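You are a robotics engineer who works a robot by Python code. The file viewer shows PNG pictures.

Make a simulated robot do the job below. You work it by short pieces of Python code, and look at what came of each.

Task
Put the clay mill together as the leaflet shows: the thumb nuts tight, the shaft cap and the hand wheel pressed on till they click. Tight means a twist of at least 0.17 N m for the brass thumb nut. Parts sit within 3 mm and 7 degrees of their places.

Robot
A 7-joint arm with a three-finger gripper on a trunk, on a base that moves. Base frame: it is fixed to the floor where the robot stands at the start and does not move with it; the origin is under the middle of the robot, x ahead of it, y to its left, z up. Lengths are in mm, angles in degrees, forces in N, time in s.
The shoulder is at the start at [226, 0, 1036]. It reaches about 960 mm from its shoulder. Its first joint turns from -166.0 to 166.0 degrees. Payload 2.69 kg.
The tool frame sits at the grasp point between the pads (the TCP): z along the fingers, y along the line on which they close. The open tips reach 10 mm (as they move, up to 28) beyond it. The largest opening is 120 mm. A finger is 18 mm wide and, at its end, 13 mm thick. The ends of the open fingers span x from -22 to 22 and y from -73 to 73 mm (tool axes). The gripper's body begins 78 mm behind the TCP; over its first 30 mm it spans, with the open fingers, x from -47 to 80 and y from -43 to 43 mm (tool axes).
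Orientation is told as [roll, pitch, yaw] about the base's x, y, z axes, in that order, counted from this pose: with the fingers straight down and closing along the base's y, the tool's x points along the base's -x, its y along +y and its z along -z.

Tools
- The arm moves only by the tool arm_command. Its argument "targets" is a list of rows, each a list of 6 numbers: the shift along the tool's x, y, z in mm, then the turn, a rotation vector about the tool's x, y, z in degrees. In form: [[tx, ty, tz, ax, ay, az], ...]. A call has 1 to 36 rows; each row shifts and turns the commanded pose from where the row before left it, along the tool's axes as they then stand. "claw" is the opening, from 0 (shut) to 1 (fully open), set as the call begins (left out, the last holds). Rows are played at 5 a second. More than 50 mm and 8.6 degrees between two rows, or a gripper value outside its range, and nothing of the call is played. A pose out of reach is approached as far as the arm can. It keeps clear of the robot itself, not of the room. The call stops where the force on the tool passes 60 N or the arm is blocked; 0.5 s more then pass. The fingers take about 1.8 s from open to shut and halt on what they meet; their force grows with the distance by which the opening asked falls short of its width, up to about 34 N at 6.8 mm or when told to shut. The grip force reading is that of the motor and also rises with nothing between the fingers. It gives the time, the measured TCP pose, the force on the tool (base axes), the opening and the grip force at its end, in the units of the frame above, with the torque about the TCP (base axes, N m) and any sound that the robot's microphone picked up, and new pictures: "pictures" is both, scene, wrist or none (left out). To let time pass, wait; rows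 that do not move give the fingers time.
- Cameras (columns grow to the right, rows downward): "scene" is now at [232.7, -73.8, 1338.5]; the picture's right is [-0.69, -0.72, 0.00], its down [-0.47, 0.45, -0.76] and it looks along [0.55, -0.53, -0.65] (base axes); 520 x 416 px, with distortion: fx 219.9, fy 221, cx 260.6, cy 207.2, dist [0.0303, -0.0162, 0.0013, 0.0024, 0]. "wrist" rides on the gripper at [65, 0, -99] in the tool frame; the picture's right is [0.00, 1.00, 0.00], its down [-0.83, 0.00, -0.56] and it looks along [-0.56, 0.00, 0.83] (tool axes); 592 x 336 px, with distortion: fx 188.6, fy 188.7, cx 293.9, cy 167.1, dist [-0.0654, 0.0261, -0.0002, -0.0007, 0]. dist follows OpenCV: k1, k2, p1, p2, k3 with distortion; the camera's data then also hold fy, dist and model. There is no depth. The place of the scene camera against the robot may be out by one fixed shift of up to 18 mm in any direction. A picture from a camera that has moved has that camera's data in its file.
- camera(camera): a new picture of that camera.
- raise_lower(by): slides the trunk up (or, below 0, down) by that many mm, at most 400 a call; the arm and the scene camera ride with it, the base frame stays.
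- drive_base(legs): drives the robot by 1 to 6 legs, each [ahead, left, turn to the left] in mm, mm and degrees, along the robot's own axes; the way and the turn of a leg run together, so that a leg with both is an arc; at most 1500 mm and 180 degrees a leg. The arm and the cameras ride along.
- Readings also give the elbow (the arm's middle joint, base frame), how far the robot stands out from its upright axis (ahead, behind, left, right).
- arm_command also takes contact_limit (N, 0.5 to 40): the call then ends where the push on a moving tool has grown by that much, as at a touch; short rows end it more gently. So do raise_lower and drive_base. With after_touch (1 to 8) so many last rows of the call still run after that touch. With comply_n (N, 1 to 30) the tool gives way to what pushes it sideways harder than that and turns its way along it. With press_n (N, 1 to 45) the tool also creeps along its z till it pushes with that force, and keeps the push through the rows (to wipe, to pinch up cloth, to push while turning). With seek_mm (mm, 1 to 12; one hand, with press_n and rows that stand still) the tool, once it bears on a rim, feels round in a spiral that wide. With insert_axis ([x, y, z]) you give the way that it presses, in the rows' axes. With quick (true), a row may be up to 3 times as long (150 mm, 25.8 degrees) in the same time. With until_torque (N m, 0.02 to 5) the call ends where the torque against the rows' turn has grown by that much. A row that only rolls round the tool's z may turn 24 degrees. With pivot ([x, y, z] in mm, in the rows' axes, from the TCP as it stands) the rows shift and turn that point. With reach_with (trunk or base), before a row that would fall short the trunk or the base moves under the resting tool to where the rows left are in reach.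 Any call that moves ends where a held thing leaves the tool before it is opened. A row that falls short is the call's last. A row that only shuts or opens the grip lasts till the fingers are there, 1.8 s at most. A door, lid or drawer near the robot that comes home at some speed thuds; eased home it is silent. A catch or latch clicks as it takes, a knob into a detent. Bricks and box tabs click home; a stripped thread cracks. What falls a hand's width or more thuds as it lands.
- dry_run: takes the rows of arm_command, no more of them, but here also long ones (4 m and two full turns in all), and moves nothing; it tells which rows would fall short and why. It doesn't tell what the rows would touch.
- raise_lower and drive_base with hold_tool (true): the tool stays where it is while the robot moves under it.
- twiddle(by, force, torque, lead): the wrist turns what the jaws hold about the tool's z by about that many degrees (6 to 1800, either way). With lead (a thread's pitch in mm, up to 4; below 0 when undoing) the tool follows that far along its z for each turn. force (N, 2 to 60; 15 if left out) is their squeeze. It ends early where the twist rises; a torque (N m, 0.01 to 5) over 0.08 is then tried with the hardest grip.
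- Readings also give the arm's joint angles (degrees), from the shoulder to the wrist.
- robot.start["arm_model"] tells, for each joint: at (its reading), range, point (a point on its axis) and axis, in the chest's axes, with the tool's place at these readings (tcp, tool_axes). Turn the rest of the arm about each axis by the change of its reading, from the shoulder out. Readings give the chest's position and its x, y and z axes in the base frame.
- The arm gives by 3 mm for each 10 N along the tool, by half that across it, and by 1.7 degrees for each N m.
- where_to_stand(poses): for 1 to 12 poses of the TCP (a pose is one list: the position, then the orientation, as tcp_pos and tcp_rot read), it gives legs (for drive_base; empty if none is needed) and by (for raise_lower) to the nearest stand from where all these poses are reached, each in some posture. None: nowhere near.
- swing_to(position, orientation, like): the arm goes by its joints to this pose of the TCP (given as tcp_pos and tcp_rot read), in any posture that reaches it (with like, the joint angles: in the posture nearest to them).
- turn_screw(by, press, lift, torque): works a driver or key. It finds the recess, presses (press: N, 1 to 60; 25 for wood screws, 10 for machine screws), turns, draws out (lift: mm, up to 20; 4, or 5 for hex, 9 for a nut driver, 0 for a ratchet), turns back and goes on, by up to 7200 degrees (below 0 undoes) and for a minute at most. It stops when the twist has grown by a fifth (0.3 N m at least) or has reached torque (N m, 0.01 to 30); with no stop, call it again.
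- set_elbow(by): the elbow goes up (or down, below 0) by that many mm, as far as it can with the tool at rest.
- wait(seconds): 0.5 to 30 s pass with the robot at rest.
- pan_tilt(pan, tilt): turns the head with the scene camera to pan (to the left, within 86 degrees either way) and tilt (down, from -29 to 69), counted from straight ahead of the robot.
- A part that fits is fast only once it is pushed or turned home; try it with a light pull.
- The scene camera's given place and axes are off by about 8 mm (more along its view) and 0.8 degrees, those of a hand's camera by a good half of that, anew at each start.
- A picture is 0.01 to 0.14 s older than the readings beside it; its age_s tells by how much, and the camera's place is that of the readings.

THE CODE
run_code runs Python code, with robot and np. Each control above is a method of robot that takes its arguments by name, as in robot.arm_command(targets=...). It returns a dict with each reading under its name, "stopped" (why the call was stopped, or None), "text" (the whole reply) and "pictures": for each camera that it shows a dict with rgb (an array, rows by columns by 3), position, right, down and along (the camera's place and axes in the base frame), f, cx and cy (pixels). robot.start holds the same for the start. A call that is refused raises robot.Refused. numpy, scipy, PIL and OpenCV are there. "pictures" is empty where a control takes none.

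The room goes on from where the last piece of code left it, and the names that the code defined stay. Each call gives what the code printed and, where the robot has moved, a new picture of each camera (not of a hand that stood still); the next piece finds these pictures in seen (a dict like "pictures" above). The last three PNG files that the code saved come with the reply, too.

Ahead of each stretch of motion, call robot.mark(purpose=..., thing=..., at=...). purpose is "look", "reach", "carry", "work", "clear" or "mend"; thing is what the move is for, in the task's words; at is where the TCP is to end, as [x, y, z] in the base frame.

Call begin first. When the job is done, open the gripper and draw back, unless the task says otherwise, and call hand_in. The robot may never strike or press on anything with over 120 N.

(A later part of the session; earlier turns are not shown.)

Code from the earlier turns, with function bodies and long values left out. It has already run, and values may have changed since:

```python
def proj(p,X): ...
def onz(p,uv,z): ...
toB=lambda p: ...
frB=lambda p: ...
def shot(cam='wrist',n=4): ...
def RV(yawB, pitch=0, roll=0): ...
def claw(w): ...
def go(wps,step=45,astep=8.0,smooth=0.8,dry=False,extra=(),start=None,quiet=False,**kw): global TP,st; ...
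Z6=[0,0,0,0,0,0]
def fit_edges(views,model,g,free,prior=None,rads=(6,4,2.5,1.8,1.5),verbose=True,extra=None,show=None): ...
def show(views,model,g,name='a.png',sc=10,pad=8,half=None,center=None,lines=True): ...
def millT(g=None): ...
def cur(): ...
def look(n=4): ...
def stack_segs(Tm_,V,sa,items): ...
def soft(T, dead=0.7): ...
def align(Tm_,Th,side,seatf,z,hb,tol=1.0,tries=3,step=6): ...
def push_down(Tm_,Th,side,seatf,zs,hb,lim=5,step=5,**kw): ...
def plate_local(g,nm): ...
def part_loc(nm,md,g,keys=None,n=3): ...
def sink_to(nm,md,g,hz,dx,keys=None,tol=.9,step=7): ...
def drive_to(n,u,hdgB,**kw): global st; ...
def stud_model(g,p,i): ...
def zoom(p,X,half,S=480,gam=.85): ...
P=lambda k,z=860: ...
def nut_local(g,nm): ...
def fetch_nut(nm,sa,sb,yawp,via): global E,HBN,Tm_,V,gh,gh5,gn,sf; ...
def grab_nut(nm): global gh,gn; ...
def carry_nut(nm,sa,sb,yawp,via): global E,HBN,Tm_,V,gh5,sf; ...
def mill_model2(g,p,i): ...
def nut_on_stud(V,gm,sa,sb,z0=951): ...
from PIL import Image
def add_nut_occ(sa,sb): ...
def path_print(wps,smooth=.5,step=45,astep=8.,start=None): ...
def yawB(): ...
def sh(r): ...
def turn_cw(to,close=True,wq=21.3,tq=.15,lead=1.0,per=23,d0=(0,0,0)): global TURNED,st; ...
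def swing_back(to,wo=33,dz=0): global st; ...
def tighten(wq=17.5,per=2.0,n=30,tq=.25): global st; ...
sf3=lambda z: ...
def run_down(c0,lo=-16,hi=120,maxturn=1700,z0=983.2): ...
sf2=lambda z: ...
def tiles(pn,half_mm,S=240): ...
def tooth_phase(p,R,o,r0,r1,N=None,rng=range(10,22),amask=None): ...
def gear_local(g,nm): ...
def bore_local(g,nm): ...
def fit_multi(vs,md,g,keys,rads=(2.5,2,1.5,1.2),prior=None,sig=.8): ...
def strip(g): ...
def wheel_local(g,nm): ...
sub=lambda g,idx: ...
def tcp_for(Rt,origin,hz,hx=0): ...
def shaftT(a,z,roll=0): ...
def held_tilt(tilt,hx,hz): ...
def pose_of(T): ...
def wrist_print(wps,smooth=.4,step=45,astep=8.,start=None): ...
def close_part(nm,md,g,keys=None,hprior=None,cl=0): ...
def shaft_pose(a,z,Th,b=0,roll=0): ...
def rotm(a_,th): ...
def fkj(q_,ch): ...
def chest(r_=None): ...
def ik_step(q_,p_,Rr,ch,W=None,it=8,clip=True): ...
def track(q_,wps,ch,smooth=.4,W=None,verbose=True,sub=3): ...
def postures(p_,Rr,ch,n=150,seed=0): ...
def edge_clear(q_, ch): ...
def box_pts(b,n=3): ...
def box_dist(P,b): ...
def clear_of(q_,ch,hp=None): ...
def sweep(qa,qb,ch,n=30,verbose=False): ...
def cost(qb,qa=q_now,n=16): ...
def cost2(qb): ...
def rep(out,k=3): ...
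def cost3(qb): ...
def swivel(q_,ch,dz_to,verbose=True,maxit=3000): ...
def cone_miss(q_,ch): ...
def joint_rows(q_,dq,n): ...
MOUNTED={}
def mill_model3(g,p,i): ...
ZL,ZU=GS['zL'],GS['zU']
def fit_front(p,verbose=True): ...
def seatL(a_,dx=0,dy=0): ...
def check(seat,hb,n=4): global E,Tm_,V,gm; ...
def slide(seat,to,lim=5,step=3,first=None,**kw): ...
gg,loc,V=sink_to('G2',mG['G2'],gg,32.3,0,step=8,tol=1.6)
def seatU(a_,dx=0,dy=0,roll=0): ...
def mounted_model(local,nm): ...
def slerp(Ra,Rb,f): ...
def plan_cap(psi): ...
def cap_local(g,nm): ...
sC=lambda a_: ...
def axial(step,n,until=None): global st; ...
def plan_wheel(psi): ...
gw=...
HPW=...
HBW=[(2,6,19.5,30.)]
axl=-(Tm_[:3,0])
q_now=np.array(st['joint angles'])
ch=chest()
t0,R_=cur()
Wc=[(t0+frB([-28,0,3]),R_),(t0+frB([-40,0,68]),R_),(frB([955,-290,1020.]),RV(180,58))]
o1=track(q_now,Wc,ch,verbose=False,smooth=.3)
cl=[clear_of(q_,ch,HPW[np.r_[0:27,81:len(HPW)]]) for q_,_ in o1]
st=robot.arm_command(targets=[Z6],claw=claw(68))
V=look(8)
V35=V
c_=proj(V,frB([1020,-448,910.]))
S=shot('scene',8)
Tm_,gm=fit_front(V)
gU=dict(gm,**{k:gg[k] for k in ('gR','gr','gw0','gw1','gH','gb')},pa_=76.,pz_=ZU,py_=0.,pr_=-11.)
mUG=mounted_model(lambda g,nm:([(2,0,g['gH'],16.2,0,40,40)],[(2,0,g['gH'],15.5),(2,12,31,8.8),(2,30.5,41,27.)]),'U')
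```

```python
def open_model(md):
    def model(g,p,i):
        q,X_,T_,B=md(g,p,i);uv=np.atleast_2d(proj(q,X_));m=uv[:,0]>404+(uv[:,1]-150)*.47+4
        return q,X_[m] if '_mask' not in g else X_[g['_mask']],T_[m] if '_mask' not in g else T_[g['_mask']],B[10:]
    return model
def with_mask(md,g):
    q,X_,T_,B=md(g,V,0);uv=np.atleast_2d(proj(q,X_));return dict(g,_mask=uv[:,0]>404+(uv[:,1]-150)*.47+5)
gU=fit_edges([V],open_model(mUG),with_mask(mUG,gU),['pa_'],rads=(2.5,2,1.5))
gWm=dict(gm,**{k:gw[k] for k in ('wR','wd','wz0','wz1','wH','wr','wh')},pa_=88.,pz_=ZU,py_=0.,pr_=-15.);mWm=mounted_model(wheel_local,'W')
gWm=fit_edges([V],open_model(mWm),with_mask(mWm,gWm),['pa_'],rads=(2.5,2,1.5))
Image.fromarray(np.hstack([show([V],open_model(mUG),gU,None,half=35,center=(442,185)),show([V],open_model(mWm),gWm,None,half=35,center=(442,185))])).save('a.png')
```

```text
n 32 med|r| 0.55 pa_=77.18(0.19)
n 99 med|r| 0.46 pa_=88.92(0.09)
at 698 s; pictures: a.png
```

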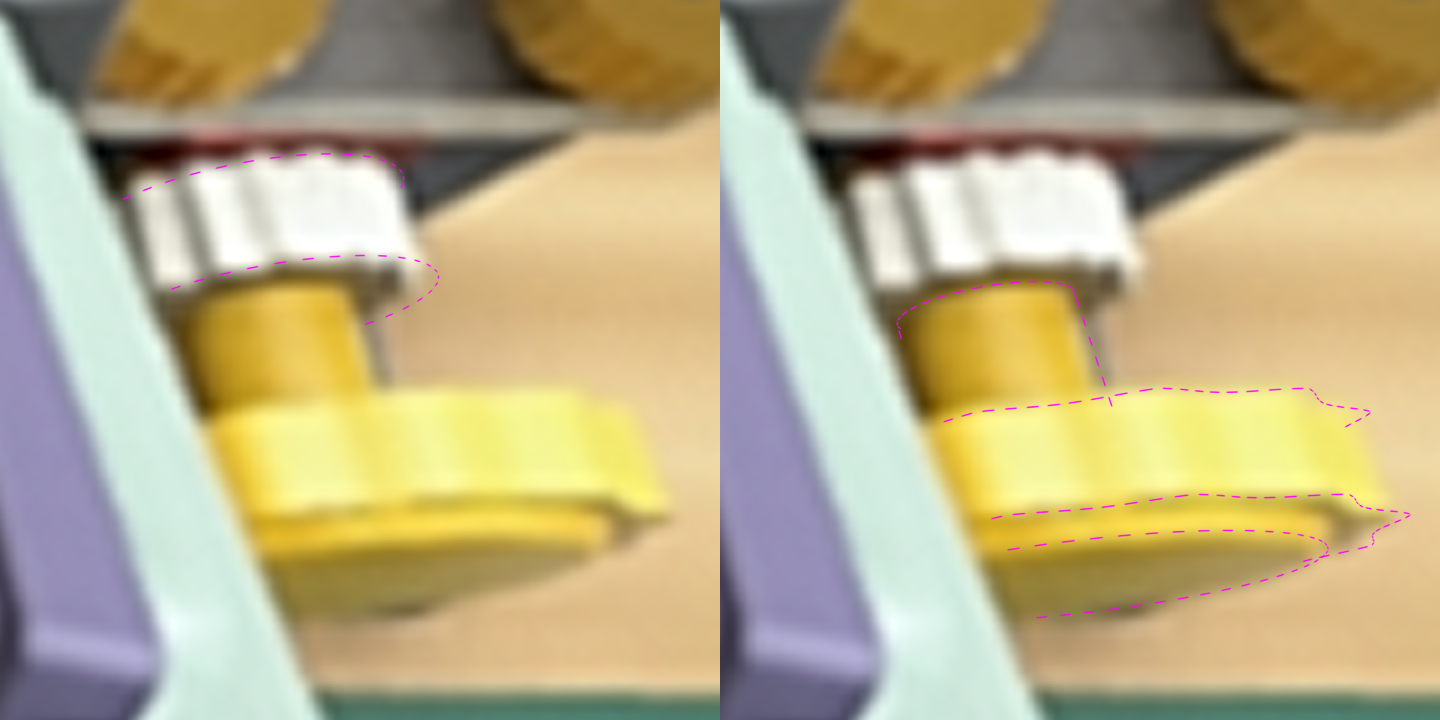

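```python
uv=np.array([442-35+400/10.286,185-35+612/10.286])
for z in (850,862,891,923): print(z,toB(onz(V35,uv,z)))
MT=millT();print('cap end in V35',proj(V35,MT[:3,:3]@np.array([103,0,ZL])+MT[:3,3]),'speck',uv)
a=np.array(Image.fromarray(V35['rgb']).crop((420,180,480,225)).resize((720,540),Image.BICUBIC))
S=shot('scene',12)
b=np.array(Image.fromarray(S['rgb']).crop((255,183,315,228)).resize((720,540),Image.BICUBIC))
Image.fromarray(np.hstack([a,b])).save('a.png')
for z in (850,862): print('speck place in scene',proj(S,onz(V35,uv,z)))
```

```text
850 [ 957.   -515.81  850.  ]
862 [ 954.52 -505.82  862.  ]
891 [ 948.54 -481.67  891.  ]
923 [ 941.94 -455.02  923.  ]
cap end in V35 [417.94 199.07] speck [445.89 209.5 ]
speck place in scene [300.97 220.17]
speck place in scene [298.17 217.47]
at 698 s; pictures: a.png
```

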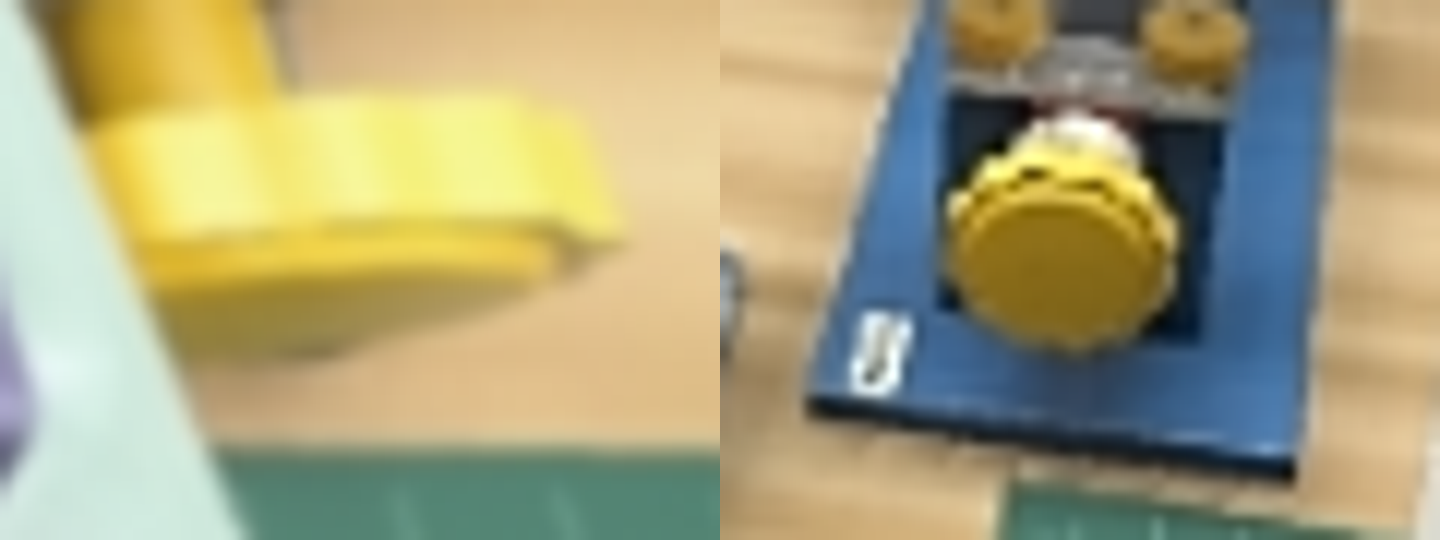

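Request:
hand_in()

```text
Handed in.
```

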